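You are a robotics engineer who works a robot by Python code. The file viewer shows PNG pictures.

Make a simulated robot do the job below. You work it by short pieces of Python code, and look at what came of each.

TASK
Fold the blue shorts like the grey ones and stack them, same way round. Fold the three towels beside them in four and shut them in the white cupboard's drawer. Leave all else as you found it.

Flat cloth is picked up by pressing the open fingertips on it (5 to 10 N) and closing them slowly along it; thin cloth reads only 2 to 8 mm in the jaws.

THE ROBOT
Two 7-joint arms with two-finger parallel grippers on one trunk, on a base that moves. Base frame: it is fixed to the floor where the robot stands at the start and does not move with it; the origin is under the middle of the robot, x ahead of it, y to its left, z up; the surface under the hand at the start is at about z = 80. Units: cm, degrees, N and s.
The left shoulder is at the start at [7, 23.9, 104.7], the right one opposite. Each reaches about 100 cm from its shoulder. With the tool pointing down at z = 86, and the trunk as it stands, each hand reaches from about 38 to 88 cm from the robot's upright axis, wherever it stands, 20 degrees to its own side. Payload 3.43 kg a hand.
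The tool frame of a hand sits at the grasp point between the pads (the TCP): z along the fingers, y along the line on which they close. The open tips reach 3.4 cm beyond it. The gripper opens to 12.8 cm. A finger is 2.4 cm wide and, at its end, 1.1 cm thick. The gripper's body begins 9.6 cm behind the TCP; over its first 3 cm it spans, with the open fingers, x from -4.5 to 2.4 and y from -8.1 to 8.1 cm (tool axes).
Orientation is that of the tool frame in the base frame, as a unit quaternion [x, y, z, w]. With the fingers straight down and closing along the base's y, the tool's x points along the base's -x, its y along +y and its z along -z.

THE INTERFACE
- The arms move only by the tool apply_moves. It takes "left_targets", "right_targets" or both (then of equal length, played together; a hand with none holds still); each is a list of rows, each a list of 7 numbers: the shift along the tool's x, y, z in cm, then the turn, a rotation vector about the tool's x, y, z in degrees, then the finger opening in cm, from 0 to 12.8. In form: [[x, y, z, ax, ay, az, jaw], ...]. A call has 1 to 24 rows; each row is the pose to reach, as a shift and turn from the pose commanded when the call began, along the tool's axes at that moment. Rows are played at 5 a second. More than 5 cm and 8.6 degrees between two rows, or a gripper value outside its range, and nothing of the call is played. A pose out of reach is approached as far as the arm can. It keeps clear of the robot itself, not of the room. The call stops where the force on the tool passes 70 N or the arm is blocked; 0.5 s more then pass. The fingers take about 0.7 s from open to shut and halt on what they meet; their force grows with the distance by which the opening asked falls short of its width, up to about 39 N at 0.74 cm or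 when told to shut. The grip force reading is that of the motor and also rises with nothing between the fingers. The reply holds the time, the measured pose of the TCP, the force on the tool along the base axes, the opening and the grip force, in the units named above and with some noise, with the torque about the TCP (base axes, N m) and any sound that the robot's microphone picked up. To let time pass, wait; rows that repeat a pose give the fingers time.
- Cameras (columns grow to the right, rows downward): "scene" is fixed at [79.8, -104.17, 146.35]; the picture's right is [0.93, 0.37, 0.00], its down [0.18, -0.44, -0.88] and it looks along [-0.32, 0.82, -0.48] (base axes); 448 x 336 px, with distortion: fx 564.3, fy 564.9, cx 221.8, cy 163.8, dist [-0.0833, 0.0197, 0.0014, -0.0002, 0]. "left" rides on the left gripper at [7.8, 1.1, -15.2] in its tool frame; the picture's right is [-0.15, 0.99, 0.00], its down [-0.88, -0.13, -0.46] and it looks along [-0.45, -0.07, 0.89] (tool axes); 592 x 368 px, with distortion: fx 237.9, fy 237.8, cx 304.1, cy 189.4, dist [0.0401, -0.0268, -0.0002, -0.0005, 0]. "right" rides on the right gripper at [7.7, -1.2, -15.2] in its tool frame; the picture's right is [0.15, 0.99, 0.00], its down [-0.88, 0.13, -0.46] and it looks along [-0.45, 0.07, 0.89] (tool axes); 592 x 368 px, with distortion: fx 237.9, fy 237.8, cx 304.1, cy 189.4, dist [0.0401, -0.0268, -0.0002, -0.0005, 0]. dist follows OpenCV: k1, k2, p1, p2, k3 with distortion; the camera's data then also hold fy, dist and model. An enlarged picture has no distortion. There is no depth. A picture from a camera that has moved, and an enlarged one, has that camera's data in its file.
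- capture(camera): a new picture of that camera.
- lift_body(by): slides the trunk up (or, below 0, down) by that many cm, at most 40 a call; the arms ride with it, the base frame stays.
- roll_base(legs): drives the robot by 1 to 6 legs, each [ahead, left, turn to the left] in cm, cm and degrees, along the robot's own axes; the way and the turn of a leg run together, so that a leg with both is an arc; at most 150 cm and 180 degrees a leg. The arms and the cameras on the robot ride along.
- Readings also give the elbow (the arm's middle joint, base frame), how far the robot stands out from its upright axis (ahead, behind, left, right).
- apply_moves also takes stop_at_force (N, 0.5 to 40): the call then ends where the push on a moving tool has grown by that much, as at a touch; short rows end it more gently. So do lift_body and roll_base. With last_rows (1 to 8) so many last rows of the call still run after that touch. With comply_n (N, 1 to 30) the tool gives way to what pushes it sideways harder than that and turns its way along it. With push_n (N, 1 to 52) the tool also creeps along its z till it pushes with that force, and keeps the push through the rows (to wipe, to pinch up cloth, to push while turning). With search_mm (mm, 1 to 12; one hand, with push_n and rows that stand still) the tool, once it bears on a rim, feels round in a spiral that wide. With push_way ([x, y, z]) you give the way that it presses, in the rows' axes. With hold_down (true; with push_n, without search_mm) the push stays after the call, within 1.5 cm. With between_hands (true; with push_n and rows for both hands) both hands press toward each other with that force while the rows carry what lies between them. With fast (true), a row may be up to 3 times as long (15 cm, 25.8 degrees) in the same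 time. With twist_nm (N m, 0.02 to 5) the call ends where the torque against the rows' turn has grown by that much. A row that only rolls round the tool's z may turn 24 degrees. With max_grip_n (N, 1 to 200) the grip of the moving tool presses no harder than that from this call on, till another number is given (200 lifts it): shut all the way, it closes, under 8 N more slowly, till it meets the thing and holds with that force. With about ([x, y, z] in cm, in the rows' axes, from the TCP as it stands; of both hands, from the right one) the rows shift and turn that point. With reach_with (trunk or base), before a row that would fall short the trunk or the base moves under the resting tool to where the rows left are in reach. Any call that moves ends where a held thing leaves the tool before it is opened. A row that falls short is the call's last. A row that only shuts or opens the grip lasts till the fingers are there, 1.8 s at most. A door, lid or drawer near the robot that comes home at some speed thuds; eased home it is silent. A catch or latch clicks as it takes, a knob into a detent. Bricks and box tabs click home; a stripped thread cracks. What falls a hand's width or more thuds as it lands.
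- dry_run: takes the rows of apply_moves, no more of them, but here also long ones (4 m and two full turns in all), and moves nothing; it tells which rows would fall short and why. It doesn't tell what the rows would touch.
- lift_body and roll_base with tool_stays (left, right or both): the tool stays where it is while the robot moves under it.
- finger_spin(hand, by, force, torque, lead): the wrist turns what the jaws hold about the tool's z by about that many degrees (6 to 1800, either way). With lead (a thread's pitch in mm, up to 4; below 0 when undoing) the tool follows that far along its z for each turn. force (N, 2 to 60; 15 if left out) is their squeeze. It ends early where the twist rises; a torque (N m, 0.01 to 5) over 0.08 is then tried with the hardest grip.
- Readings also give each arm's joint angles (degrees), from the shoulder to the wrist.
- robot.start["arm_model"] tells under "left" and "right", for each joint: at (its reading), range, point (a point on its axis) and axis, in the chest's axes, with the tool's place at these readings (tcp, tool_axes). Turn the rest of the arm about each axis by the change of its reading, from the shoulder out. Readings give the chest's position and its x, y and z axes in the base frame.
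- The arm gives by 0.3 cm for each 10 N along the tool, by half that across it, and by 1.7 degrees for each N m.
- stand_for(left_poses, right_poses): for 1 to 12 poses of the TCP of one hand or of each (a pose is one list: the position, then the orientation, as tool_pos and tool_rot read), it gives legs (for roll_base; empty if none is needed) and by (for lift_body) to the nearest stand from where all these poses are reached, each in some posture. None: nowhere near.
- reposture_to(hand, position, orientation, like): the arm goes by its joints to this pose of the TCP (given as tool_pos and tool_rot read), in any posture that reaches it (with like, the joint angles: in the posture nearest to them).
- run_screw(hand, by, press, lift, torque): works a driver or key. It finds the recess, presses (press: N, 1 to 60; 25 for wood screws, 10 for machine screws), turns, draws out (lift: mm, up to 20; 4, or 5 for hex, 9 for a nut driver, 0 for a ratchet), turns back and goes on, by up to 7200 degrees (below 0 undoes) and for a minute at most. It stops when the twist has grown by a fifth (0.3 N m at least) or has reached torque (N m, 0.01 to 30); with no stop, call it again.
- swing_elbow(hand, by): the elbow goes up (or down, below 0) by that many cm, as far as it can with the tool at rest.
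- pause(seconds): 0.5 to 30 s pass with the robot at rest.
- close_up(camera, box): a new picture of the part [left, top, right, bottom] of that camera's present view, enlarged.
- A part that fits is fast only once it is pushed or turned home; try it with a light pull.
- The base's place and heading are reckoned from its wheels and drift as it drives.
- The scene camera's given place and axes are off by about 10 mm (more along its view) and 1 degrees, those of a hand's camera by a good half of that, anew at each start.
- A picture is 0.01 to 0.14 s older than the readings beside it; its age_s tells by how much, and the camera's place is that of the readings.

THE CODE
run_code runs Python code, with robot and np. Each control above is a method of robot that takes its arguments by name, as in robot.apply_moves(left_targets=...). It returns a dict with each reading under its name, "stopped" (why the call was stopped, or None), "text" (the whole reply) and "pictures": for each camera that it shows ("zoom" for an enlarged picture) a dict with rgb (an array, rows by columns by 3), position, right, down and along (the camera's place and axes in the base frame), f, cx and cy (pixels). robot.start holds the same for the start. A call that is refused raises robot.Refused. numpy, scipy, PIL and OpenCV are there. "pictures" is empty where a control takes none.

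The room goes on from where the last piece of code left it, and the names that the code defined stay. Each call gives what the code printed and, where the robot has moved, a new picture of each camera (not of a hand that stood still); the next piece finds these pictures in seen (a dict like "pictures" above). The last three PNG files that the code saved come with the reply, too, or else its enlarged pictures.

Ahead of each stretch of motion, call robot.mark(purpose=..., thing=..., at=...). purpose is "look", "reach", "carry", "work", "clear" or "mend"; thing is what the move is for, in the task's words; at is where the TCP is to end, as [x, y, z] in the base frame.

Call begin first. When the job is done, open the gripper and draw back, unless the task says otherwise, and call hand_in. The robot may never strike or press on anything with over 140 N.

Request:
begin()

```text
The code runs in /workdir/runs/start0.
time_s: 0.0
left_tool_pos: [73.87, 9.95, 103.3]
left_tool_rot: [0.0, 1.0, 0.001, 0.0]
left_contact_force: [0.0, 0.0, 0.0]
left_torque: [0.0, 0.0, 0.0]
left_width: 12.79
left_grip_force: 0.1
left_joint angles: [113.7, 11.7, -102.2, 53.4, 112.6, -98.1, 40.9]
left_elbow: [46.3, 29.5, 121.2]
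right_tool_pos: [53.26, -31.99, 103.03]
right_tool_rot: [0.001, 1.0, -0.001, -0.001]
right_contact_force: [0.0, 0.0, 0.0]
right_torque: [0.0, 0.0, 0.0]
right_width: 12.79
right_grip_force: 0.1
right_joint angles: [126.4, 53.1, -104.7, 106.6, -65.4, 98.2, -127.4]
right_elbow: [30.2, -56.3, 120.8]
trunk travel left (down, up): [-52.7, 41.3]
robot x, y, heading: [0.25, -0.23, -0.0]
stands out: [79.0, 30.0, 38.0, 64.0]
chest position: [0.46, -0.12, 104.66]
chest axes: [[1.0, 0.0, -0.0044], [0.0, 1.0, 0.0011], [0.0044, -0.0011, 1.0]]
at 0 s; pictures: scene, right, left
```

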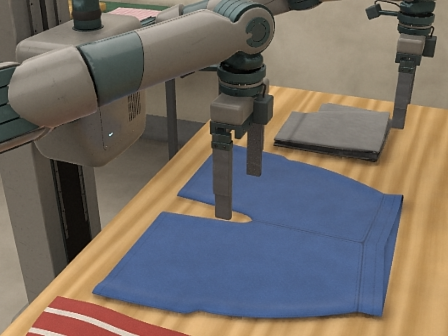

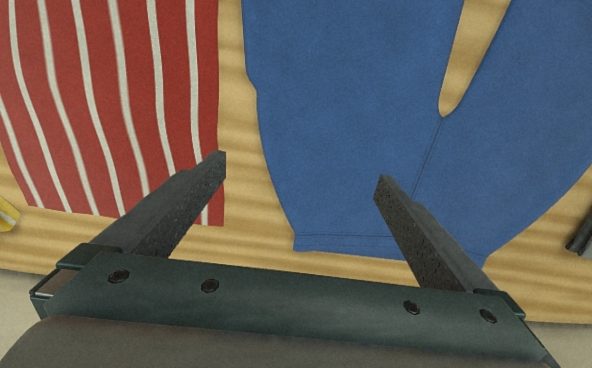

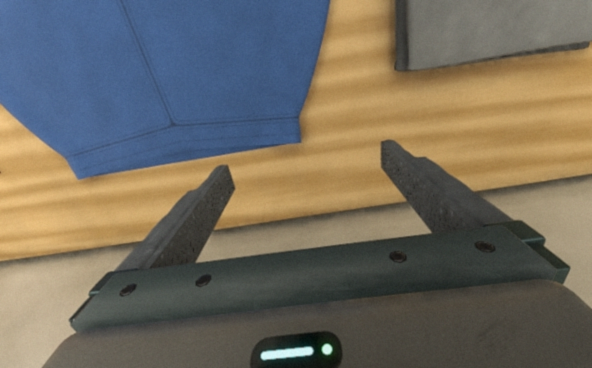

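```python
import numpy as np, cv2
from PIL import Image
print(robot.start.keys())
for k,v in robot.start['pictures'].items():
    print(k, {a:(b if a!='rgb' else b.shape) for a,b in v.items()})
print(robot.start['arm_model'])
r=robot.close_up(camera='scene', box=[260,85,410,185])
print(r['text'])
print({a:(b if a!='rgb' else b.shape) for a,b in r['pictures']['zoom'].items()})
```

```text
dict_keys(['stopped', 'text', 'time_s', 'left_tool_pos', 'left_tool_rot', 'left_contact_force', 'left_torque', 'left_width', 'left_grip_force', 'left_joint angles', 'left_elbow', 'right_tool_pos', 'right_tool_rot', 'right_contact_force', 'right_torque', 'right_width', 'right_grip_force', 'right_joint angles', 'right_elbow', 'trunk travel left (down, up)', 'robot x, y, heading', 'stands out', 'chest position', 'chest axes', 'pictures', 'arm_model'])
scene {'position': array([  79.8 , -104.17,  146.35]), 'right': array([0.93  , 0.3675, 0.    ]), 'down': array([ 0.1757, -0.4446, -0.8783]), 'along': array([-0.3228,  0.8169, -0.478 ]), 'f': 564.3, 'cx': 221.8, 'cy': 163.8, 'fy': 564.9, 'dist': array([-0.0833,  0.0197,  0.0014, -0.0002,  0.    ]), 'model': 'radial', 'age_s': 0.086, 'rgb': (336, 448, 3)}
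right {'position': array([ 45.64, -33.07, 118.19]), 'right': array([-0.1458,  0.9893, -0.0013]), 'down': array([0.8822, 0.1307, 0.4525]), 'along': array([ 0.4478,  0.0648, -0.8918]), 'f': 237.9, 'cx': 304.1, 'cy': 189.4, 'fy': 237.8, 'dist': array([ 0.0401, -0.0268, -0.0002, -0.0005,  0.    ]), 'model': 'radial', 'age_s': 0.095, 'rgb': (368, 592, 3)}
left {'position': array([ 66.2 ,  11.09, 118.56]), 'right': array([1.450e-01, 9.894e-01, 4.000e-04]), 'down': array([ 0.8814, -0.1294,  0.4543]), 'along': array([ 0.4496, -0.0655, -0.8908]), 'f': 237.9, 'cx': 304.1, 'cy': 189.4, 'fy': 237.8, 'dist': array([ 0.0401, -0.0268, -0.0002, -0.0005,  0.    ]), 'model': 'radial', 'age_s': 0.084, 'rgb': (368, 592, 3)}
{'left': {'at': [113.67, 11.66, -102.15, 53.37, 112.63, -98.07, 40.9], 'range': [[-66.0, 170.0], [-23.0, 147.0], [-147.0, 147.0], [2.0, 144.0], [-164.0, 164.0], [-115.0, 115.0], [-172.0, 172.0]], 'point': [[6.54, 16.45, 0.05], [6.54, 24.06, 0.04], [18.04, 26.67, 5.14], [45.76, 29.61, 16.68], [55.64, 25.04, 19.52], [72.75, 10.21, 22.9], [72.8, 10.21, 17.4]], 'axis': [[0.0, -1.0, 0.0011], [-0.4055, 0.001, 0.9141], [-0.8952, -0.2025, -0.3969], [0.3575, 0.2052, -0.9111], [-0.7476, 0.6475, -0.1476], [-0.6542, -0.7563, -0.0047], [-0.0086, 0.0012, 1.0]], 'slides': [False, False, False, False, False, False, False], 'tcp': [72.95, 10.19, -0.7], 'tool_axes': [[-1.0, -0.0007, -0.0086], [-0.0007, 1.0, -0.0012], [0.0086, -0.0012, -1.0]]}, 'right': {'at': [126.41, 53.06, -104.72, 106.61, -65.43, 98.2, -127.44], 'range': [[-66.0, 170.0], [-23.0, 147.0], [-147.0, 147.0], [2.0, 144.0], [-164.0, 164.0], [-115.0, 115.0], [-172.0, 172.0]], 'point': [[6.54, -16.21, 0.08], [6.54, -23.82, 0.09], [12.73, -34.09, 4.72], [29.71, -56.15, 16.35], [38.42, -49.64, 19.26], [52.2, -31.66, 22.54], [52.23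, -31.68, 17.04]], 'axis': [[0.0, -1.0, 0.0011], [0.5971, -0.0009, -0.8021], [0.4821, -0.7988, 0.3598], [-0.4146, 0.1538, 0.8969], [0.6018, 0.7856, 0.1435], [-0.7931, 0.609, -0.0075], [0.0065, -0.0039, -1.0]], 'slides': [False, False, False, False, False, False, False], 'tcp': [52.35, -31.75, -1.06], 'tool_axes': [[-1.0, 0.0014, -0.0065], [0.0014, 1.0, -0.0039], [0.0065, -0.0039, -1.0]]}}
2.94 times; it has an f, cx and cy of its own
{'position': array([  79.8 , -104.17,  146.35]), 'right': array([0.93  , 0.3675, 0.    ]), 'down': array([ 0.1757, -0.4446, -0.8783]), 'along': array([-0.3228,  0.8169, -0.478 ]), 'f': 1661.4, 'cx': -112.5, 'cy': 252.3, 'age_s': 0.086, 'rgb': (333, 448, 3)}
at 0 s; pictures: 002_zoom.png
```

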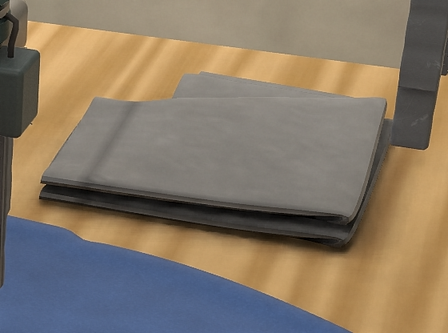

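```python
def save(name, rgb, s=1):
    im=Image.fromarray(np.asarray(rgb).astype(np.uint8))
    if s!=1: im=im.resize((int(im.width*s),int(im.height*s)),Image.LANCZOS)
    im.save(name)
def zoom(cam,box):
    return robot.close_up(camera=cam, box=[int(b) for b in box])['pictures']['zoom']
z1=zoom('scene',[265,100,340,156]); z2=zoom('scene',[330,110,405,166]); z3=zoom('left',[380,0,592,130])
save('a.png',z1['rgb'],2); save('b.png',z2['rgb'],2); save('c.png',z3['rgb'],1.6)
```

```text
at 0 s; pictures: a.png, b.png, c.png
```

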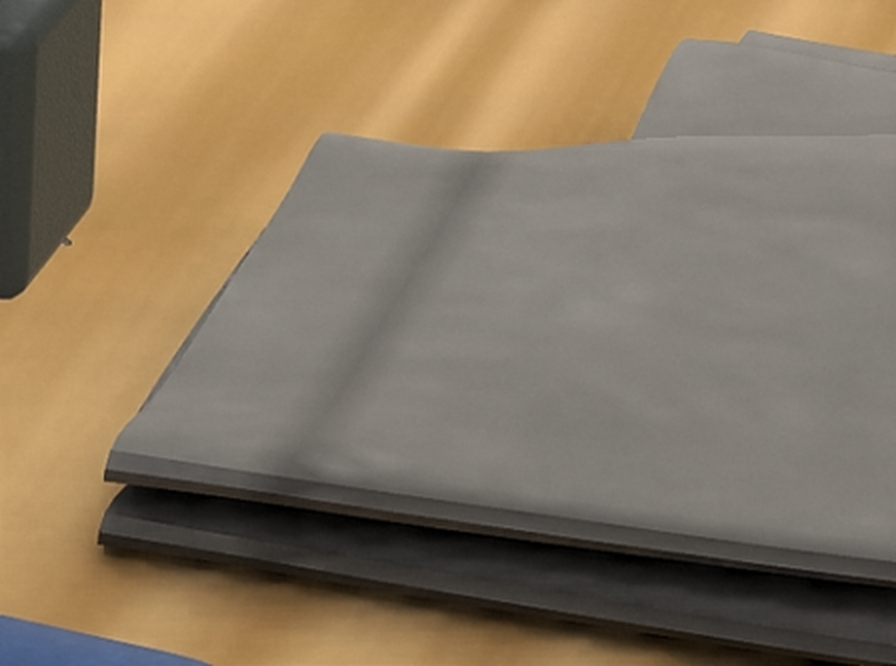

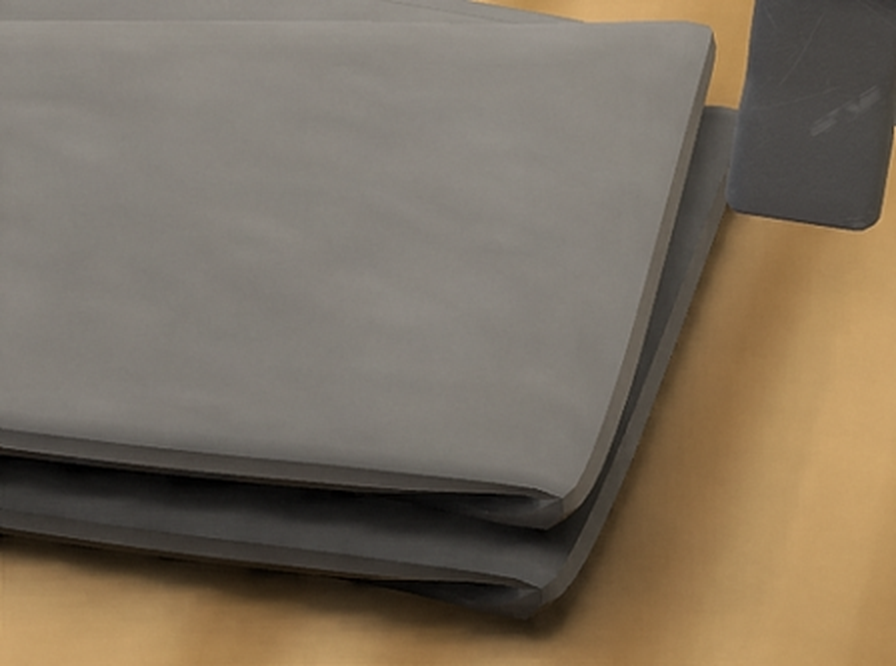

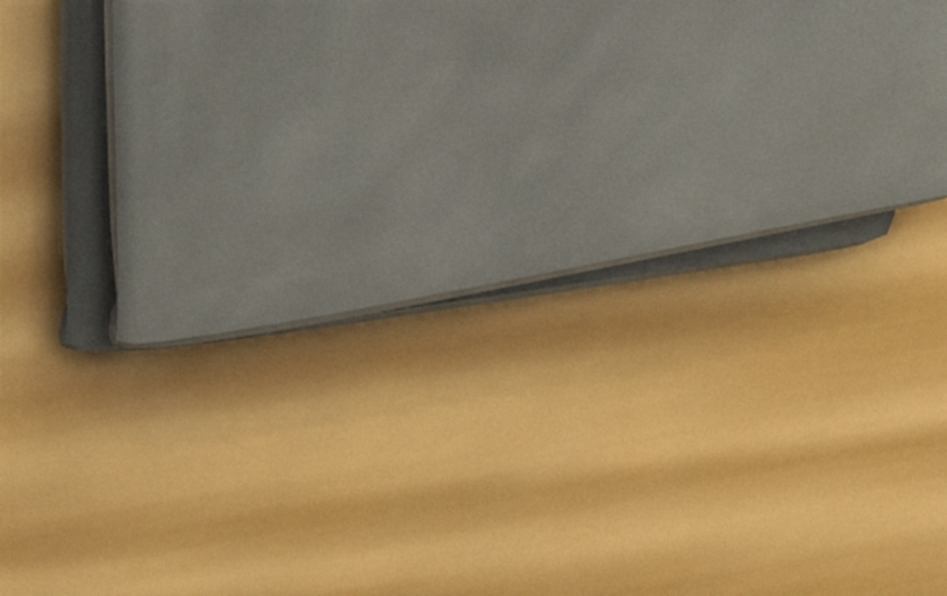

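```python
from scipy.spatial.transform import Rotation as Rot
def proj(c,P):
    P=np.asarray(P,float); d=P-np.asarray(c['position'])
    z=d@np.asarray(c['along']); x=d@np.asarray(c['right'])/z; y=d@np.asarray(c['down'])/z
    if 'dist' in c and c['dist'] is not None:
        k1,k2,p1,p2,k3=c['dist']; r2=np.minimum(x*x+y*y,2.6); rad=1+k1*r2+k2*r2**2+k3*r2**3
        x,y=x*rad+2*p1*x*y+p2*(r2+2*x*x), y*rad+p1*(r2+2*y*y)+2*p2*x*y
    u=c['f']*x+c['cx']; v=c.get('fy',c['f'])*y+c['cy']
    u=np.where(z>1,u,-1e4)
    return np.stack([u,v],-1)
def ray(c,u,v):
    if 'dist' in c and c['dist'] is not None:
        K=np.array([[c['f'],0,c['cx']],[0,c.get('fy',c['f']),c['cy']],[0,0,1]])
        x,y=cv2.undistortPointsIter(np.array([[[u,v]]],float),K,np.array(c['dist'],float),None,None,(3,50,1e-8))[0,0]
    else: x=(u-c['cx'])/c['f']; y=(v-c['cy'])/c.get('fy',c['f'])
    d=np.asarray(c['along'])+x*np.asarray(c['right'])+y*np.asarray(c['down'])
    return d/np.linalg.norm(d)
def hit(c,u,v,z=80):
    d=ray(c,u,v); p=np.asarray(c['position']); return p+d*(z-p[2])/d[2]
def tri(obs):
    A=np.zeros((3,3)); b=np.zeros(3)
    for c,u,v in obs:
        d=ray(c,u,v); M=np.eye(3)-np.outer(d,d); A+=M; b+=M@np.asarray(c['position'])
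    p=np.linalg.solve(A,b)
    return p,[round(float(np.linalg.norm(np.cross(p-np.asarray(c['position']),ray(c,u,v)))),2) for c,u,v in obs]
def ortho(c,xr,yr,z=80,s=8,grid=10,marks=None):
    # image: up = +x, left=+y
    xs=np.arange(xr[1],xr[0],-1/s); ys=np.arange(yr[1],yr[0],-1/s)
    Y,X=np.meshgrid(ys,xs); P=np.stack([X,Y,np.full_like(X,z)],-1)
    uv=proj(c,P).astype(np.float32)
    im=cv2.remap(np.ascontiguousarray(c['rgb']).astype(np.uint8),uv[...,0],uv[...,1],cv2.INTER_CUBIC)
    if grid:
        ov=im.copy()
        for x in range(int(np.ceil(xr[0]/grid)*grid),int(xr[1])+1,grid):
            r=int(round((xr[1]-x)*s)); cv2.line(ov,(0,r),(im.shape[1],r),(255,255,255),1)
        for y in range(int(np.ceil(yr[0]/grid)*grid),int(yr[1])+1,grid):
            q=int(round((yr[1]-y)*s)); cv2.line(ov,(q,0),(q,im.shape[0]),(255,255,255),1)
        im=cv2.addWeighted(ov,0.35,im,0.65,0)
        for x in range(int(np.ceil(xr[0]/grid)*grid),int(xr[1])+1,grid):
            r=int(round((xr[1]-x)*s)); cv2.putText(im,str(x),(2,r-2),0,0.4,(0,255,0),1)
        for y in range(int(np.ceil(yr[0]/grid)*grid),int(yr[1])+1,grid):
            q=int(round((yr[1]-y)*s)); cv2.putText(im,str(y),(q+2,12),0,0.4,(0,255,0),1)
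    for m in (marks or []):
        cv2.circle(im,(int(round((yr[1]-m[1])*s)),int(round((xr[1]-m[0])*s))),3,(255,0,255),-1)
    return im
S0=robot.start['pictures']
save('a.png',ortho(S0['scene'],(20,100),(-70,60),s=8))
save('b.png',ortho(S0['right'],(20,100),(-100,30),s=8))
save('c.png',ortho(S0['left'],(20,100),(-70,60),s=8))
```

```text
at 0 s; pictures: a.png, b.png, c.png
```

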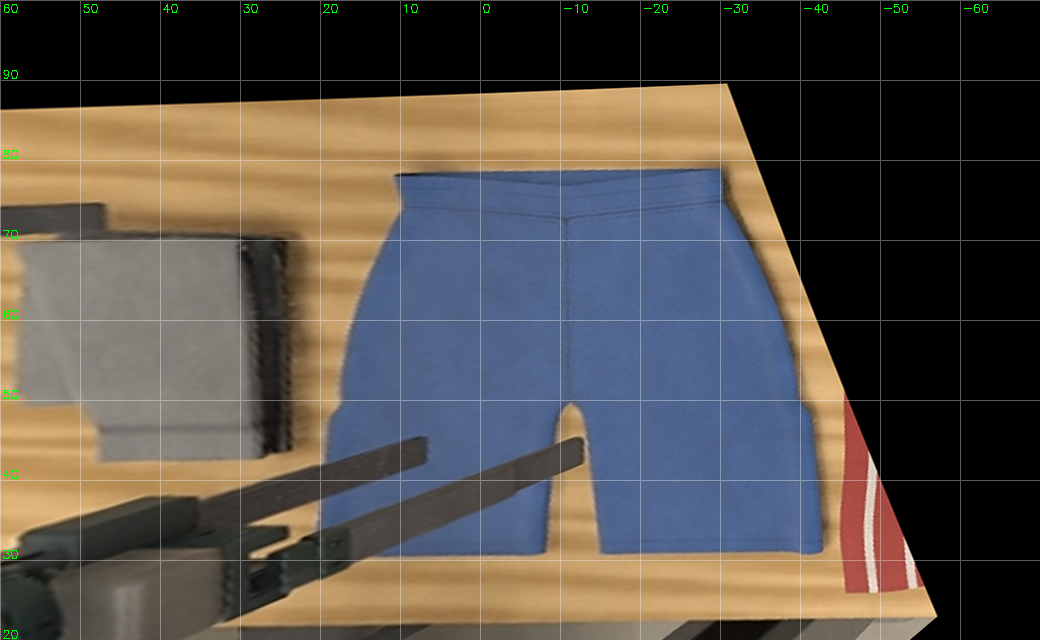

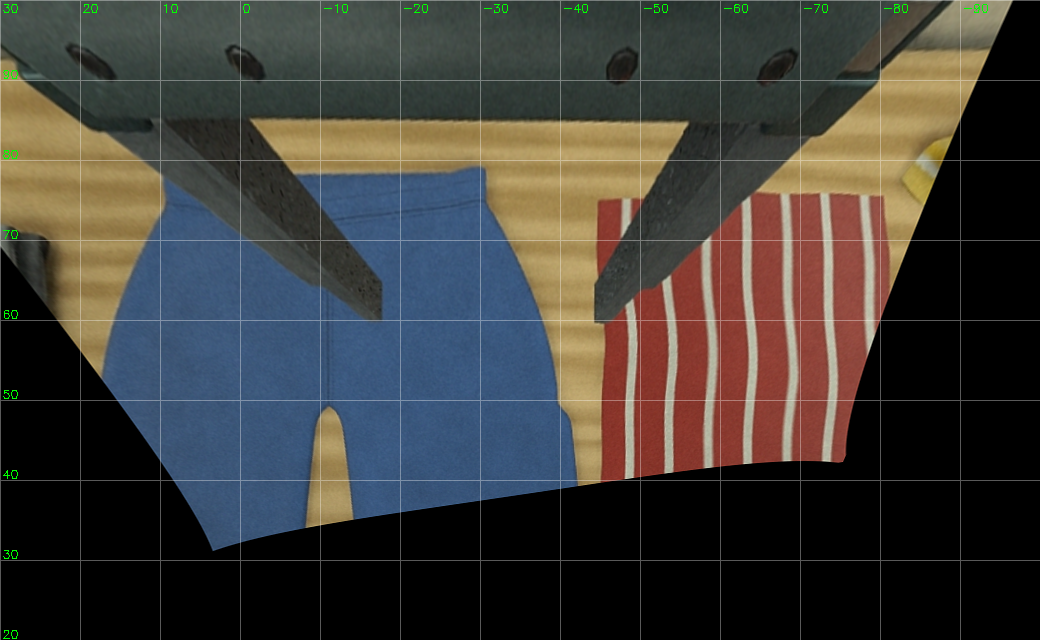

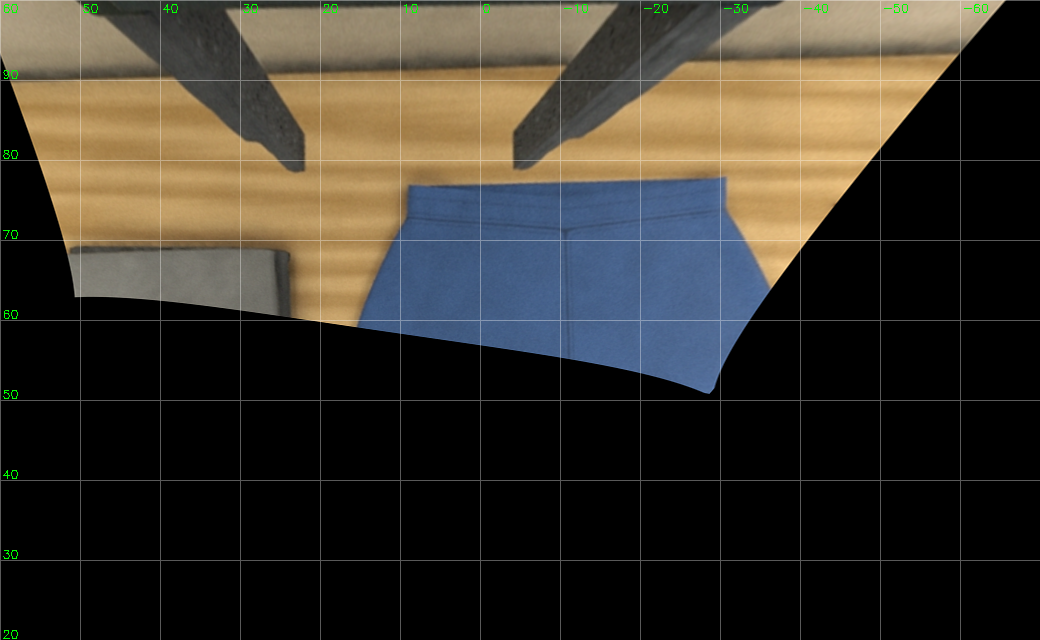

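```python
z4=zoom('scene',[305,92,380,148]); z5=zoom('scene',[0,0,224,168]); z6=zoom('scene',[335,180,410,236])
def enh(rgb,lo=0,hi=170,g=0.7):
    return (np.clip((rgb.astype(float)-lo)/(hi-lo),0,1)**g*255).astype(np.uint8)
save('a.png',enh(z4['rgb'],60,180,1),2); save('b.png',z5['rgb'],2); save('c.png',z6['rgb'],2)
# top pair far-right corner, lower pair corner
print(tri([(z2,565/2,497/2),(z3,115/1.6,343/1.6)]))
print(tri([(z2,545/2,590/2),(z3,65/1.6,345/1.6)]))
for n,(c,u,v) in dict(waist_c=(z1,108,452),waist_s=(z1,325,133),band_c=(z1,290,475),band_s=(z1,487,152),hem1=(z1,680,41),hem2=(z1,748,31),fold_c=(z2,565,497),fold_s=(z2,712,26),low_w=(z1,102,525),low_f=(z2,545,590)).items():
    print(n,[hit(c,u/2,v/2,z).round(1) for z in (81,82,83)])
```

```text
(array([69.43610922, 25.11014563, 82.24638829]), [0.89, 0.89])
(array([69.37409302, 24.02960373, 80.55899525]), [0.9, 0.9])
waist_c [array([43.3, 25.9, 81. ]), array([43.8, 23.9, 82. ]), array([44.4, 21.9, 83. ])]
waist_s [array([43. , 45.2, 81. ]), array([43.6, 42.9, 82. ]), array([44.1, 40.6, 83. ])]
band_c [array([47.4, 26.3, 81. ]), array([47.9, 24.3, 82. ]), array([48.4, 22.3, 83. ])]
band_s [array([47. , 45.5, 81. ]), array([47.5, 43.2, 82. ]), array([48. , 40.9, 83. ])]
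hem1 [array([49.9, 54.3, 81. ]), array([50.3, 51.9, 82. ]), array([50.8, 49.4, 83. ])]
hem2 [array([51.3, 55.6, 81. ]), array([51.8, 53.1, 82. ]), array([52.2, 50.7, 83. ])]
fold_c [array([70.1, 27.9, 81. ]), array([70.3, 25.9, 82. ]), array([70.4, 23.9, 83. ])]
fold_s [array([69.9, 55.4, 81. ]), array([70.1, 52.9, 82. ]), array([70.2, 50.5, 83. ])]
low_w [array([44.2, 22.4, 81. ]), array([44.8, 20.4, 82. ]), array([45.3, 18.5, 83. ])]
low_f [array([70.3, 23.5, 81. ]), array([70.5, 21.5, 82. ]), array([70.6, 19.6, 83. ])]
at 0 s; pictures: a.png, b.png, c.png
```

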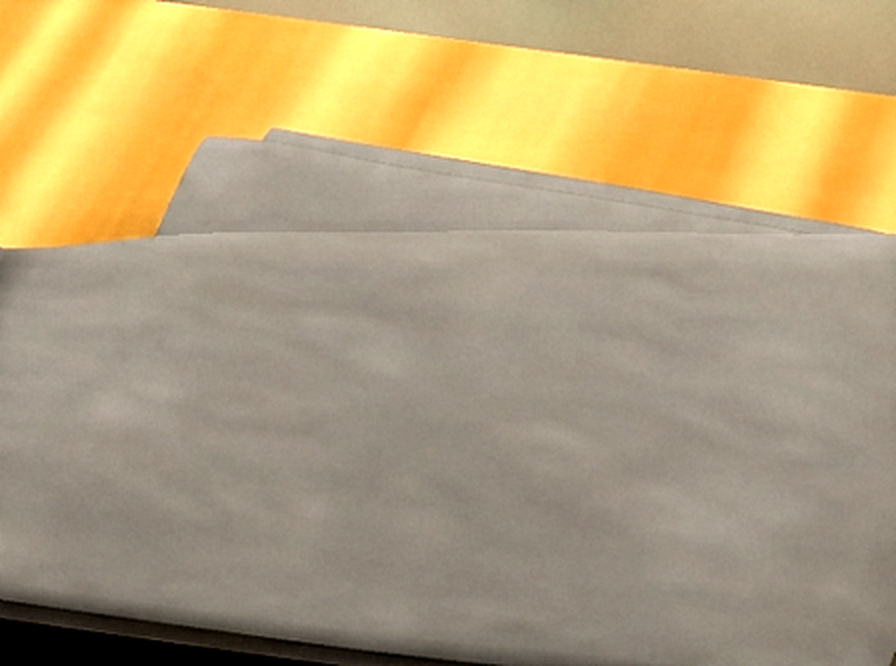

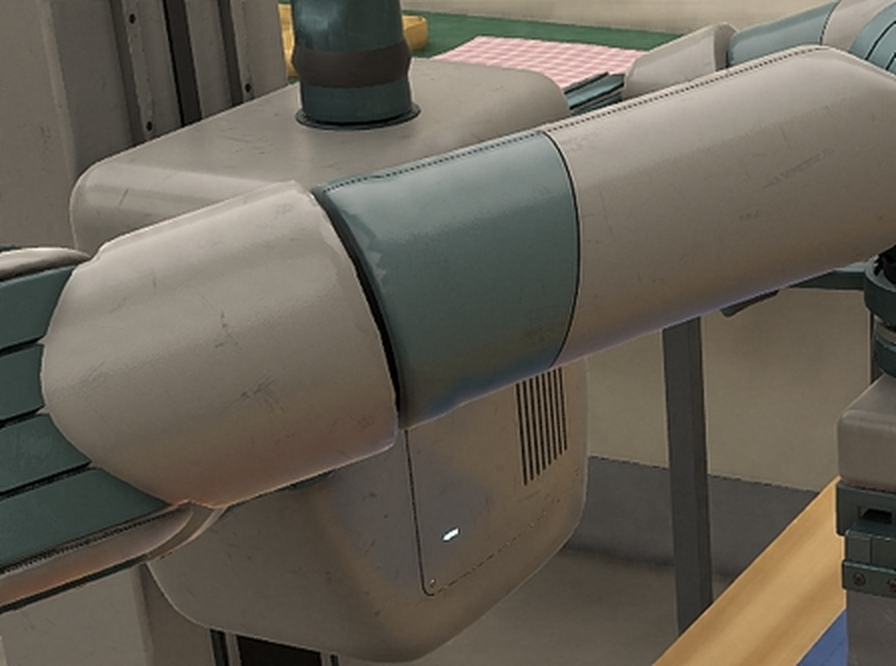

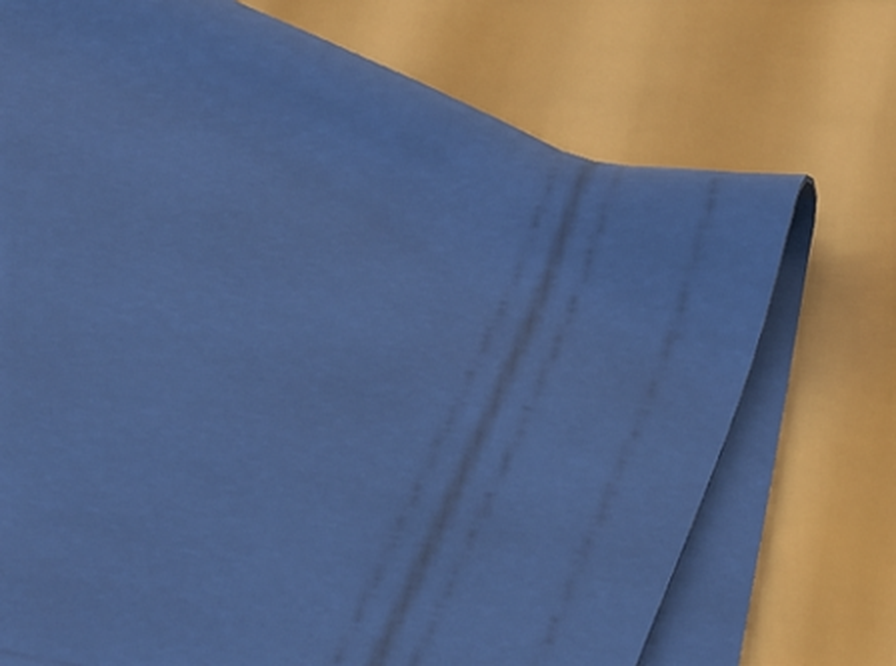

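```python
from scipy.spatial.transform import Slerp
from scipy.interpolate import CubicSpline, PchipInterpolator
ST=dict(robot.start); LOG=[]
R0=Rot.from_quat([0,1,0,0])
def ori(yaw=0,rx=0,ry=0):
    # yaw about z first, then lean about base x (rx>0: fingers point to +y) and base y (ry>0: fingers point to -x)
    return Rot.from_rotvec(np.radians([rx,ry,0]))*Rot.from_euler('z',yaw,degrees=True)*R0
def upd(r):
    global ST
    for k,v in r.items():
        if k!='pictures': ST[k]=v
    LOG.append(r); return r
def pose(h): return np.array(ST[h+'_tool_pos'],float),Rot.from_quat(ST[h+'_tool_rot'])
JAW={'left':12.8,'right':12.8}
def rows_of(h,poses,base=None):
    p0,r0=base or pose(h); out=[]
    for p,r,j in poses:
        out.append([*map(float,r0.inv().apply(np.array(p,float)-p0)),*map(float,np.degrees((r0.inv()*r).as_rotvec())),float(np.clip(j,0,12.8))])
    return out
def tip2tcp(p,r): return np.array(p,float)-3.4*r.apply([0,0,1])
def tip(h):
    p,r=pose(h); return p+3.4*r.apply([0,0,1])
def dry(left=None,right=None):
    kw={}
    if left is not None: kw['left_targets']=rows_of('left',left)
    if right is not None: kw['right_targets']=rows_of('right',right)
    r=robot.dry_run(**kw); print(r['text']); return r
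def show(keys=('tool_pos','contact_force','width','grip_force')):
    for h in('left','right'): print(h,*[f"{k}={ST[h+'_'+k]}" for k in keys],'tip',tip(h).round(1))
    print('t',ST['time_s'],'stopped',ST['stopped'],'base',ST['robot x, y, heading'],'chest',ST['chest position'])
def arc(a,b,h,n,rot0,rot1,jaw=0):
    out=[]; sl=Slerp([0,1],Rot.concatenate([rot0,rot1])); a=np.array(a,float); b=np.array(b,float)
    for i in range(1,n+1):
        t=i/n; s=(1-np.cos(np.pi*t))/2; p=a+(b-a)*s+np.array([0,0,h*np.sin(np.pi*t)]); r=sl(t)
        out.append((tip2tcp(p,r),r,jaw))
    return out
for tl in (0,35):
    L=[(tip2tcp([75.5,-29,86],ori()),ori(),5),(tip2tcp([75.5,-29,80],ori()),ori(),5)]+arc([75.5,-29,80],[75.5,8,82],14,10,ori(),ori(rx=-tl))
    R=[(tip2tcp([34,-41,86],ori()),ori(),5),(tip2tcp([34,-41,80],ori()),ori(),5)]+arc([34,-41,80],[34,18,82],22,10,ori(),ori(rx=-tl))
    r=dry(L,R)
    print(robot.stand_for(left_poses=[[*p,*q.as_quat()] for p,q,j in L],right_poses=[[*p,*q.as_quat()] for p,q,j in R]))
print(r.keys())
```

```text
left hand would fall short: row 1, 2, 3, 4, 5, 6, 7, 8 (row 1: joint 2 at its end (1 is at the shoulder); short by 20.7 cm and 0.0 degrees; another posture of the arm reaches the last pose; with reach_with the robot looks for a place from which the rows are in reach)
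{'stopped': None, 'text': 'legs: None\nby: None', 'legs': None, 'by': None, 'pictures': {}}
left hand would fall short: row 1, 2, 3, 4, 5, 6 (row 1: joint 2 at its end (1 is at the shoulder); short by 20.7 cm and 0.0 degrees; another posture of the arm reaches the last pose; with reach_with the robot looks for a place from which the rows are in reach)
right hand would fall short: row 11, 12 (row 11: the arm would meet the other arm; short by 7.5 cm and 4.0 degrees; no clear posture reaches the last pose from here; it does with the base 0.0 cm ahead and 10.0 to the left; it does with the tool turned by [21.0, 17.0, -12.0] degrees about the base axes; with reach_with the robot looks for a place from which the rows are in reach)
{'stopped': None, 'text': 'legs: None\nby: None', 'legs': None, 'by': None, 'pictures': {}}
dict_keys(['stopped', 'text', 'left hand would fall short', 'right hand would fall short', 'pictures'])
at 0 s; pictures: scene
```

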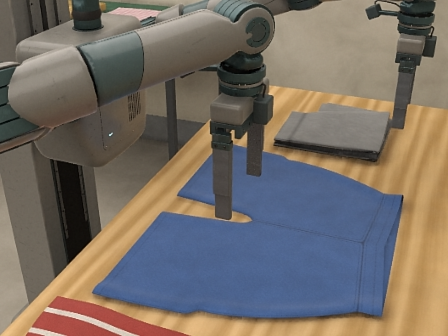

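```python
from scipy.optimize import least_squares
AM=robot.start['arm_model']
def fk(h,q):
    m=AM[h]; Rm=np.eye(3); t=np.zeros(3); pts=[]; axs=[]
    for i in range(7):
        a=np.array(m['axis'][i]); a=a/np.linalg.norm(a); p=np.array(m['point'][i])
        pts.append(Rm@p+t); axs.append(Rm@a)
        Ri=cv2.Rodrigues(a*np.radians(q[i]-m['at'][i]))[0]
        t=Rm@(p-Ri@p)+t; Rm=Rm@Ri
    return Rm@np.array(m['tcp'])+t, Rm@np.array(m['tool_axes']).T, np.array(pts), np.array(axs)
def chest_of(stand):
    x,y,hd,z=stand; return np.array([x+0.2,y,z]),Rot.from_euler('z',hd,degrees=True).as_matrix()
def ik(h,p,r,stand,q0,it=60):
    c,Rc=chest_of(stand); pt=Rc.T@(np.array(p)-c); Rt=Rc.T@r.as_matrix()
    lo,hi=np.array(AM[h]['range']).T; q=np.array(q0,float); mid=(lo+hi)/2
    for k in range(it):
        P,Rm,pts,axs=fk(h,q); e=np.r_[pt-P,30*cv2.Rodrigues(Rt@Rm.T)[0].ravel()]
        J=np.vstack([np.cross(axs,P-pts).T,30*axs.T])
        w=np.ones(7); 
        for _ in range(2):
            Jw=J*w; Ji=Jw.T@np.linalg.inv(Jw@Jw.T+4*np.eye(6))
            u=(q-mid)/((hi-lo)/2); g=-0.15*np.sign(u)*np.abs(u)**8*(k<it-15)
            dq=w*(Ji@e+(np.eye(7)-Ji@Jw)@g)
            blk=((q<=lo+.01)&(dq<0))|((q>=hi-.01)&(dq>0)); 
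            if not blk.any(): break
            w[blk]=0
        dq=np.degrees(dq); dq*=min(1,12/max(1e-9,np.abs(dq).max())); q=np.clip(q+dq,lo,hi)
    P,Rm,pts,axs=fk(h,q); err=np.linalg.norm(np.r_[pt-P,30*cv2.Rodrigues(Rt@Rm.T)[0].ravel()])
    return q,err,np.minimum(q-lo,hi-q),pts@Rc.T+c
def chk(h,tp,r,stand,q0=None):
    q,e,m,pts=ik(h,tip2tcp(tp,r),r,stand,q0 if q0 is not None else ST[h+'_joint angles'])
    print(h,np.round(tp,0),'err %.1f'%e,'q',q.round(0),'margin %.0f j%d'%(m.min(),m.argmin()+1),'elbow',pts[3].round(0)); return q
print(fk('left',AM['left']['at'])[:2])
for st in [(0,-25,0,104.7),(0,-25,0,115),(-3,-25,-10,112),(0,-30,0,112)]:
    print(st); chk('left',[75.5,-29,80],ori(ry=-15),st); chk('right',[34,-41,80],ori(),st)
for st in [(0,0,0,112),(0,10,0,112)]:
    print(st)
    for tl in (0,25): chk('left',[75.5,8,82],ori(ry=-15,rx=-tl),st); chk('right',[34,18,82],ori(rx=-tl),st)
```

```text
(array([72.95, 10.19, -0.7 ]), array([[-1.0e+00, -7.0e-04,  8.6e-03],
       [-7.0e-04,  1.0e+00, -1.2e-03],
       [-8.6e-03, -1.2e-03, -1.0e+00]]))
(0, -25, 0, 104.7)
left [ 76. -29.  80.] err 0.0 q [  97.    4. -101.   66.   87.  -76.   63.] margin 27 j2 elbow [ 49.  -1. 109.]
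right [ 34 -41  80] err 2.1 q [ 108.   38. -106.  144.  -83.   76.  -77.] margin 0 j4 elbow [ 41. -73. 115.]
(0, -25, 0, 115)
left [ 76. -29.  80.] err 0.0 q [  87.    3. -102.   64.   79.  -72.   65.] margin 26 j2 elbow [ 50.  -2. 113.]
right [ 34 -41  80] err 1.3 q [  90.   38. -109.  144. -104.   79.  -73.] margin 0 j4 elbow [ 42. -73. 114.]
(-3, -25, -10, 112)
left [ 76. -29.  80.] err 0.0 q [  91.   16. -102.   70.   81.  -73.   67.] margin 39 j2 elbow [ 51.  -1. 112.]
right [ 34 -41  80] err 0.0 q [  95.   29. -106.  136.  -96.   77.  -83.] margin 8 j4 elbow [ 35. -74. 115.]
(0, -30, 0, 112)
left [ 76. -29.  80.] err 0.0 q [  91.   10. -102.   71.   81.  -72.   64.] margin 33 j2 elbow [ 49.  -2. 112.]
right [ 34 -41  80] err 0.4 q [  95.   29. -107.  144.  -99.   78.  -65.] margin 0 j4 elbow [ 46. -72. 115.]
(0, 0, 0, 112)
left [76.  8. 82.] err 0.0 q [  93.   18. -102.   78.   82.  -73.   62.] margin 41 j2 elbow [ 48.  35. 114.]
right [34 18 82] err 0.0 q [  98.  -12. -101.  110.  -87.   76.  -60.] margin 11 j2 elbow [ 48. -12. 117.]
left [76.  8. 82.] err 0.0 q [ 86.  31. -94.  81.  93. -55.  49.] margin 53 j3 elbow [ 45.  43. 109.]
right [34 18 82] err 1.0 q [ 80. -23. -91.  90. -89. 115. -65.] margin 0 j2 elbow [ 44.  -4. 105.]
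(0, 10, 0, 112)
left [76.  8. 82.] err 0.0 q [  92.    6. -102.   68.   83.  -74.   64.] margin 29 j2 elbow [ 50.  36. 113.]
right [34 18 82] err 0.0 q [ 101.   -0. -104.  125.  -89.   72.  -56.] margin 19 j4 elbow [ 49. -11. 119.]
left [76.  8. 82.] err 0.0 q [ 87.  20. -95.  77.  90. -54.  57.] margin 43 j2 elbow [ 48.  46. 110.]
right [34 18 82] err 0.0 q [ 100.  -15. -107.  107.  -73.   91.  -63.] margin 8 j2 elbow [ 47.   1. 119.]
at 0 s; pictures: none, as the robot has not moved
```

```python
def cur_stand():
    x,y,hd=ST['robot x, y, heading']; return (x,y,hd,ST['chest position'][2])
def emu(poses,stand):
    c1,R1=chest_of(stand); c0,Rc=chest_of(cur_stand()); M=Rot.from_matrix(Rc@R1.T)
    return [(c0+M.apply(np.array(p)-c1),M*r,j) for p,r,j in poses]
def T(tp,r,j=0): return (tip2tcp(tp,r),r,j)
for bx,bz,yA,yB in [(-4,114,-26,2),(-4,114,-24,4),(-6,114,-24,4),(-4,105,-24,4)]:
    A=(bx,yA,0,bz); B=(bx,yB,0,bz); print(A,B)
    l0=ori(ry=-15)
    L=emu([T([76.5,-27.5,88],l0,5),T([76.5,-27.5,80],l0,5),T([76.5,-25,91],ori(ry=-15,rx=-5))],A)+emu([T([76.5,6,87],ori(ry=-15,rx=-15)),T([76.5,8,82],ori(ry=-15,rx=-20))],B)
    R=emu([T([33.5,-40,88],ori(ry=10),5),T([33.5,-40,80],ori(ry=10),5),T([33.5,-25,99],ori(ry=10,rx=-5))],A)+emu([T([33.5,13,92],ori(ry=10,rx=-12)),T([33.5,18,82],ori(ry=10,rx=-15))],B)
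    dry(L,R)
```

```text
(-4, -26, 0, 114) (-4, 2, 0, 114)
every row is in reach
(-4, -24, 0, 114) (-4, 4, 0, 114)
every row is in reach
(-6, -24, 0, 114) (-6, 4, 0, 114)
every row is in reach
(-4, -24, 0, 105) (-4, 4, 0, 105)
every row is in reach
at 0 s; pictures: scene
```

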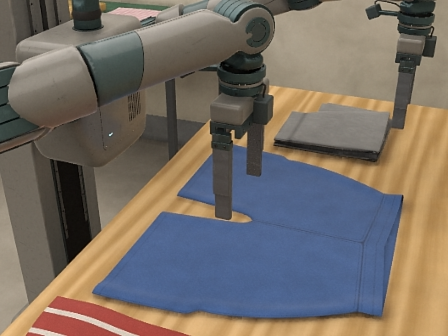

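```python
A=(-4,-26,0,105); B=(-4,2,0,105)
l0=ori(ry=-8)
L=emu([T([76.5,-27.5,88],l0,5),T([76.5,-27.5,80],l0,5),T([76.5,-25,91],ori(ry=-8,rx=-5))],A)+emu([T([76.5,6,87],ori(ry=-8,rx=-15)),T([76.5,8,82],ori(ry=-8,rx=-20))],B)
R=emu([T([33.5,-40,88],ori(),5),T([33.5,-40,80],ori(),5),T([33.5,-25,99],ori(rx=-5))],A)+emu([T([33.5,13,92],ori(rx=-12)),T([33.5,18,82],ori(rx=-15))],B)
dry(L,R)
robot.mark(purpose='reach',thing='blue shorts',at=[76,-27.5,84])
r=upd(robot.roll_base(legs=[[-4.5,-26,0]])); print(r['text'])
```

```text
every row is in reach
time_s: 2.3
left_tool_pos: [69.41, -15.91, 103.34]
left_tool_rot: [-0.002, 1.0, 0.002, -0.001]
left_contact_force: [-0.3, -0.2, 0.6]
left_torque: [0.04, -0.04, 0.01]
left_width: 12.79
left_grip_force: 0.0
left_joint angles: [113.7, 11.6, -102.2, 53.3, 112.6, -98.2, 40.9]
left_elbow: [41.8, 3.6, 121.2]
right_tool_pos: [48.99, -57.95, 103.01]
right_tool_rot: [-0.001, 1.0, 0.0, -0.002]
right_contact_force: [0.0, 0.5, -0.2]
right_torque: [-0.1, 0.05, 0.01]
right_width: 12.79
right_grip_force: 0.1
right_joint angles: [126.4, 53.1, -104.7, 106.5, -65.4, 98.2, -127.5]
right_elbow: [26.0, -82.2, 120.8]
trunk travel left (down, up): [-52.7, 41.3]
robot x, y, heading: [-4.52, -25.72, -0.0]
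stands out: [79.0, 30.0, 38.0, 64.0]
chest position: [-3.93, -26.21, 104.66]
chest axes: [[1.0, 0.0032, -0.0043], [-0.0032, 1.0, 0.0018], [0.0043, -0.0018, 1.0]]
at 2 s; pictures: scene, right, left
```

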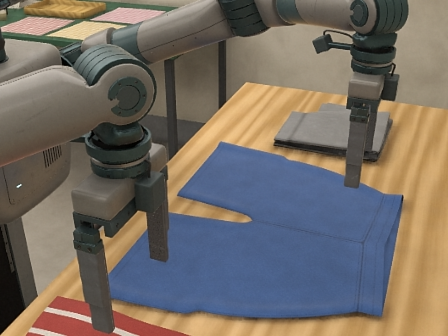

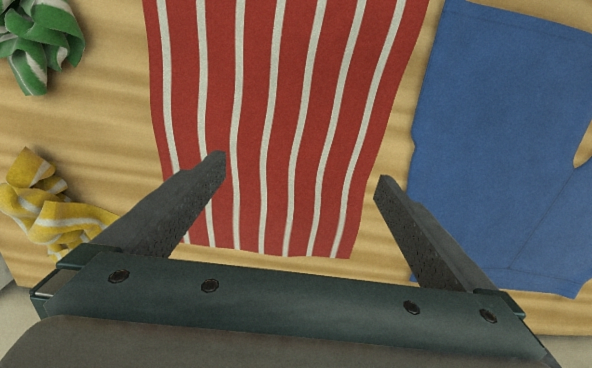

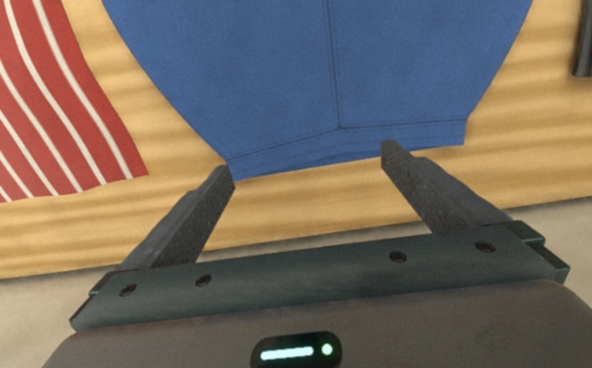

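```python
S1=dict(seen); ST1=dict(ST)
save('a.png',ortho(S1['right'],(15,100),(-130,0),s=8))
save('b.png',ortho(S1['left'],(15,100),(-80,50),s=8))
save('c.png',zoom('scene',[0,0,180,135])['rgb'],2)
```

```text
at 2 s; pictures: a.png, b.png, c.png
```

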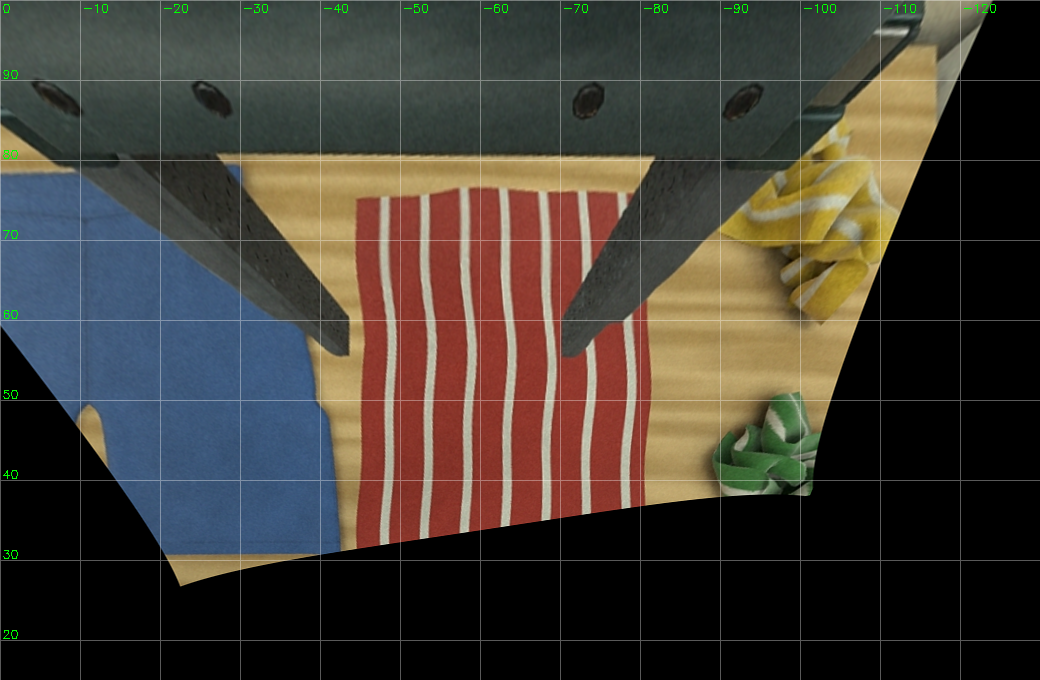

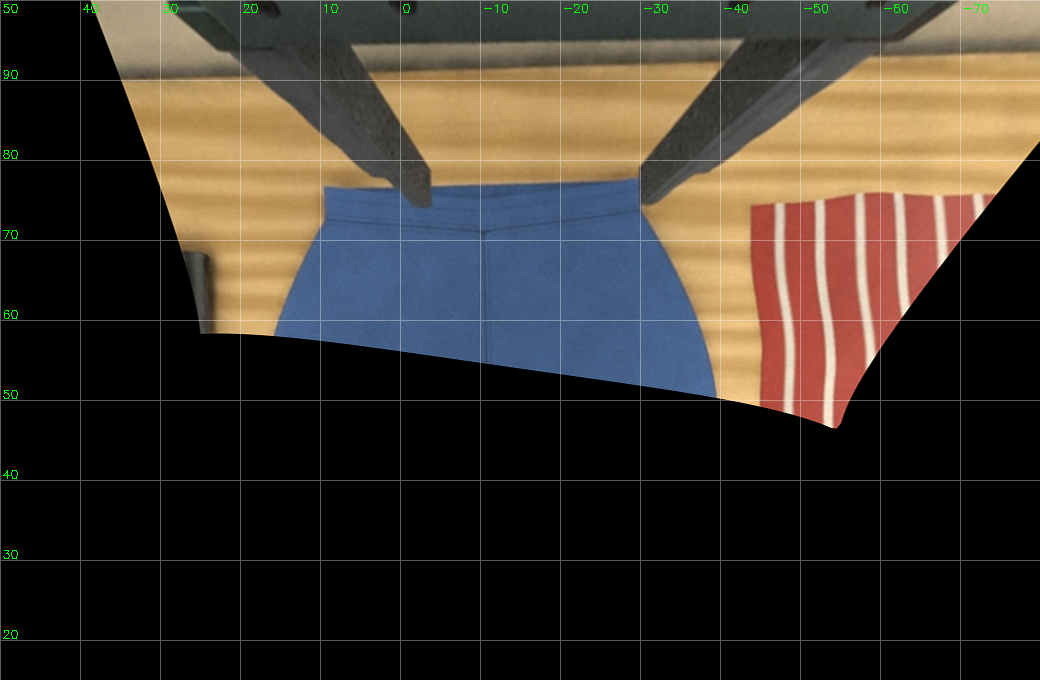

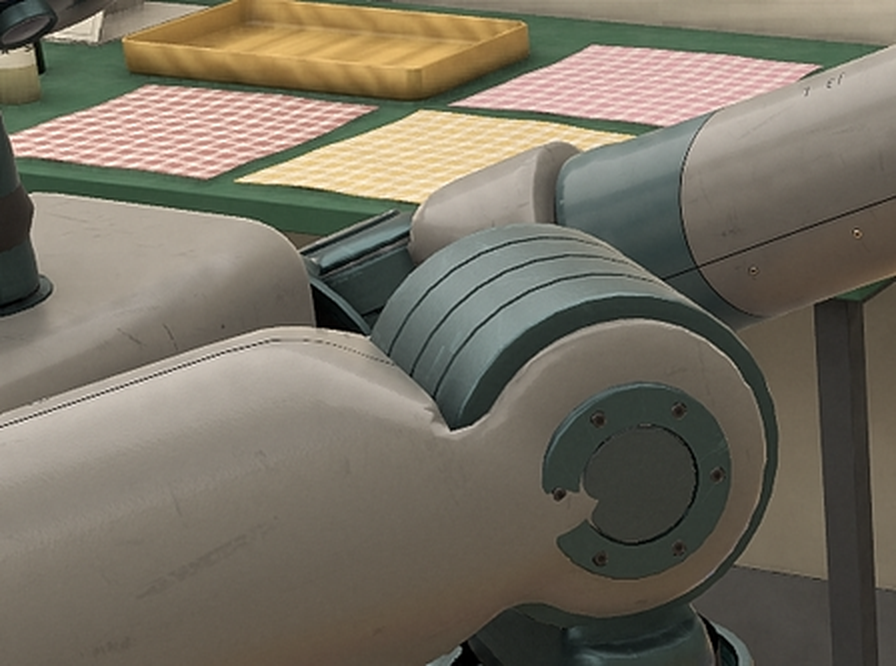

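```python
from scipy.spatial.transform import RotationSpline
def plan(W,v=4.0,w=7.5,ease=True,nmin=2,starts=None):
    # W: {hand:[(tip,rot,jaw),...]} ; smooth path through the waypoints from the present pose
    hs=list(W); K=len(W[hs[0]]); A={}
    for h in hs:
        s=(starts or {}).get(h) or (tip(h),pose(h)[1],JAW[h]); A[h]=[s]+list(W[h])
    seg=[]
    for k in range(K):
        d=0.3
        for h in hs:
            a,b=A[h][k],A[h][k+1]
            d=max(d,np.linalg.norm(tip2tcp(b[0],b[1])-tip2tcp(a[0],a[1]))/v,np.degrees((a[1].inv()*b[1]).magnitude())/w)
        seg.append(d)
    t=np.r_[0,np.cumsum(seg)]; F={}
    for h in hs:
        F[h]=(PchipInterpolator(t,np.array([a[0] for a in A[h]],float)),Slerp(t,Rot.concatenate([a[1] for a in A[h]])),PchipInterpolator(t,[a[2] for a in A[h]]))
    n=max(nmin,int(np.ceil(t[-1]+(1.5 if ease else 0))))
    while True:
        wts=np.ones(n)
        if ease and n>=4: wts[0]=0.5; wts[-1]=0.35; wts[-2]=0.75
        ts=np.minimum(np.cumsum(wts)/wts.sum()*t[-1],t[-1]); out={}; ok=True
        for h in hs:
            out[h]=[T(F[h][0](x),F[h][1](x),float(F[h][2](x))) for x in ts]
            prev=T(*A[h][0])
            for q in out[h]:
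                if np.linalg.norm(q[0]-prev[0])>min(4.85,v*1.3) or np.degrees((prev[1].inv()*q[1]).magnitude())>8.3: ok=False
                prev=q
        if ok: return out
        n+=1
def play(P,verbose=False,**kw):
    hs=list(P); n=len(P[hs[0]]); nc=int(np.ceil(n/24)); idx=np.array_split(np.arange(n),nc)
    for ix in idx:
        a={h+'_targets':rows_of(h,[P[h][i] for i in ix]) for h in hs}
        r=upd(robot.apply_moves(**a,**kw))
        for h in hs: JAW[h]=P[h][ix[-1]][2]
        if verbose: print(r['text'])
        else:
            ex=[l for l in r['text'].split('\n') if l.split(':')[0] not in robot.start]
            if ex: print(ex)
        if r['stopped']: print('STOPPED',r['stopped']); break
    return r
def check(P):
    hs=list(P); n=len(P[hs[0]]); ix=np.unique(np.round(np.linspace(0,n-1,min(n,24))).astype(int))
    r=robot.dry_run(**{h+'_targets':rows_of(h,[P[h][i] for i in ix]) for h in hs})
    ok='every row is in reach' in r['text']
    if not ok: print('DRY:',r['text'],'of',len(ix))
    return ok
def go(left=None,right=None,v=4.0,w=7.5,force=False,ease=True,nmin=2,**kw):
    W={h:x for h,x in(('left',left),('right',right)) if x is not None}
    P=plan(W,v,w,ease,nmin)
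    if not check(P) and not force: raise RuntimeError('not in reach')
    return play(P,**kw)
robot.mark(purpose='reach',thing='blue shorts',at=[76,-27.2,88])
go(left=[([76.3,-27.0,86],ori(ry=-8),4.5)],right=[([33.3,-39.6,86],ori(),4.5)])
show()
```

```text
["left joints allow a turn about the tool's z of: [210.0, -130.0]", "right joints allow a turn about the tool's z of: [270.0, -90.0]"]
left tool_pos=[75.73, -26.86, 89.49] contact_force=[0.0, 0.1, 1.3] width=4.5 grip_force=0.0 tip [ 76.2 -26.9  86.1]
right tool_pos=[33.25, -39.51, 89.48] contact_force=[0.1, -0.1, 0.1] width=4.5 grip_force=0.0 tip [ 33.3 -39.5  86.1]
t 5.5 stopped None base [-4.52, -25.72, -0.0] chest [-3.91, -26.12, 104.66]
at 6 s; pictures: scene, right, left
```

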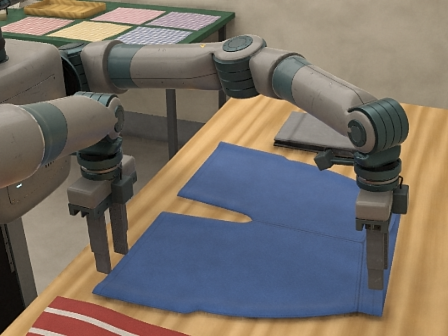

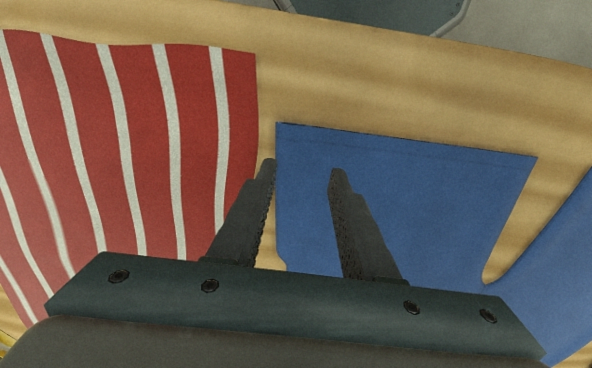

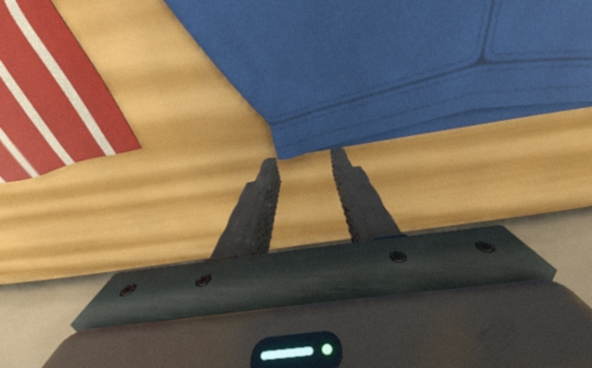

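```python
S2=dict(seen); ST2=dict(ST)
def finger_pts(h,st=None):
    st=st or ST; p=np.array(st[h+'_tool_pos']); r=Rot.from_quat(st[h+'_tool_rot']); w=st[h+'_width']/2
    return np.array([p+r.apply([x,s*(w+d),3.4]) for s in(-1,1) for x in(-1.2,1.2) for d in(0,1.1)])
ims=[]
for h in('left','right'):
    z=zoom(h,[240,110,380,197]); im=cv2.resize(z['rgb'],None,fx=2,fy=2,interpolation=cv2.INTER_CUBIC)
    for u,v in proj(z,finger_pts(h)): cv2.circle(im,(int(u*2+.5),int(v*2+.5)),3,(255,0,0),-1)
    print(proj(z,finger_pts(h)).round(1)*2)
    save(h+'.png',im); globals()['zz_'+h]=z
save('a.png',np.hstack([ortho(S2['left'],(62,86),(-42,-14),z=80.5,s=20,grid=2,marks=finger_pts('left')),ortho(S2['right'],(20,44),(-52,-24),z=80.5,s=20,grid=2,marks=finger_pts('right'))]))
```

```text
[[338.6 653.6]
 [234.2 667.4]
 [291.8 436. ]
 [181.8 451.6]
 [773.6 595.6]
 [882.  581.2]
 [750.2 371.6]
 [864.6 355.6]]
[[301.8 600.6]
 [193.  586. ]
 [325.6 375.6]
 [210.8 359.4]
 [738.8 659.4]
 [843.6 673.6]
 [786.  441.2]
 [896.4 457. ]]
Traceback (most recent call last):
  File "code11", line 12, in <module>
    save('a.png',np.hstack([ortho(S2['left'],(62,86),(-42,-14),z=80.5,s=20,grid=2,marks=finger_pts('left')),ortho(S2['right'],(20,44),(-52,-24),z=80.5,s=20,grid=2,marks=finger_pts('right'))]))
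                            ~~~~~^^^^^^^^^^^^^^^^^^^^^^^^^^^^^^^^^^^^^^^^^^^^^^^^^^^^^^^^^^^^^^^^^^^^^^^^^^
  File "code3", line 44, in ortho
    for m in (marks or []):
              ^^^^^^^^^^^
ValueError: The truth value of an array with more than one element is ambiguous. Use a.any() or a.all()
at 6 s; pictures: left.png, right.png
```

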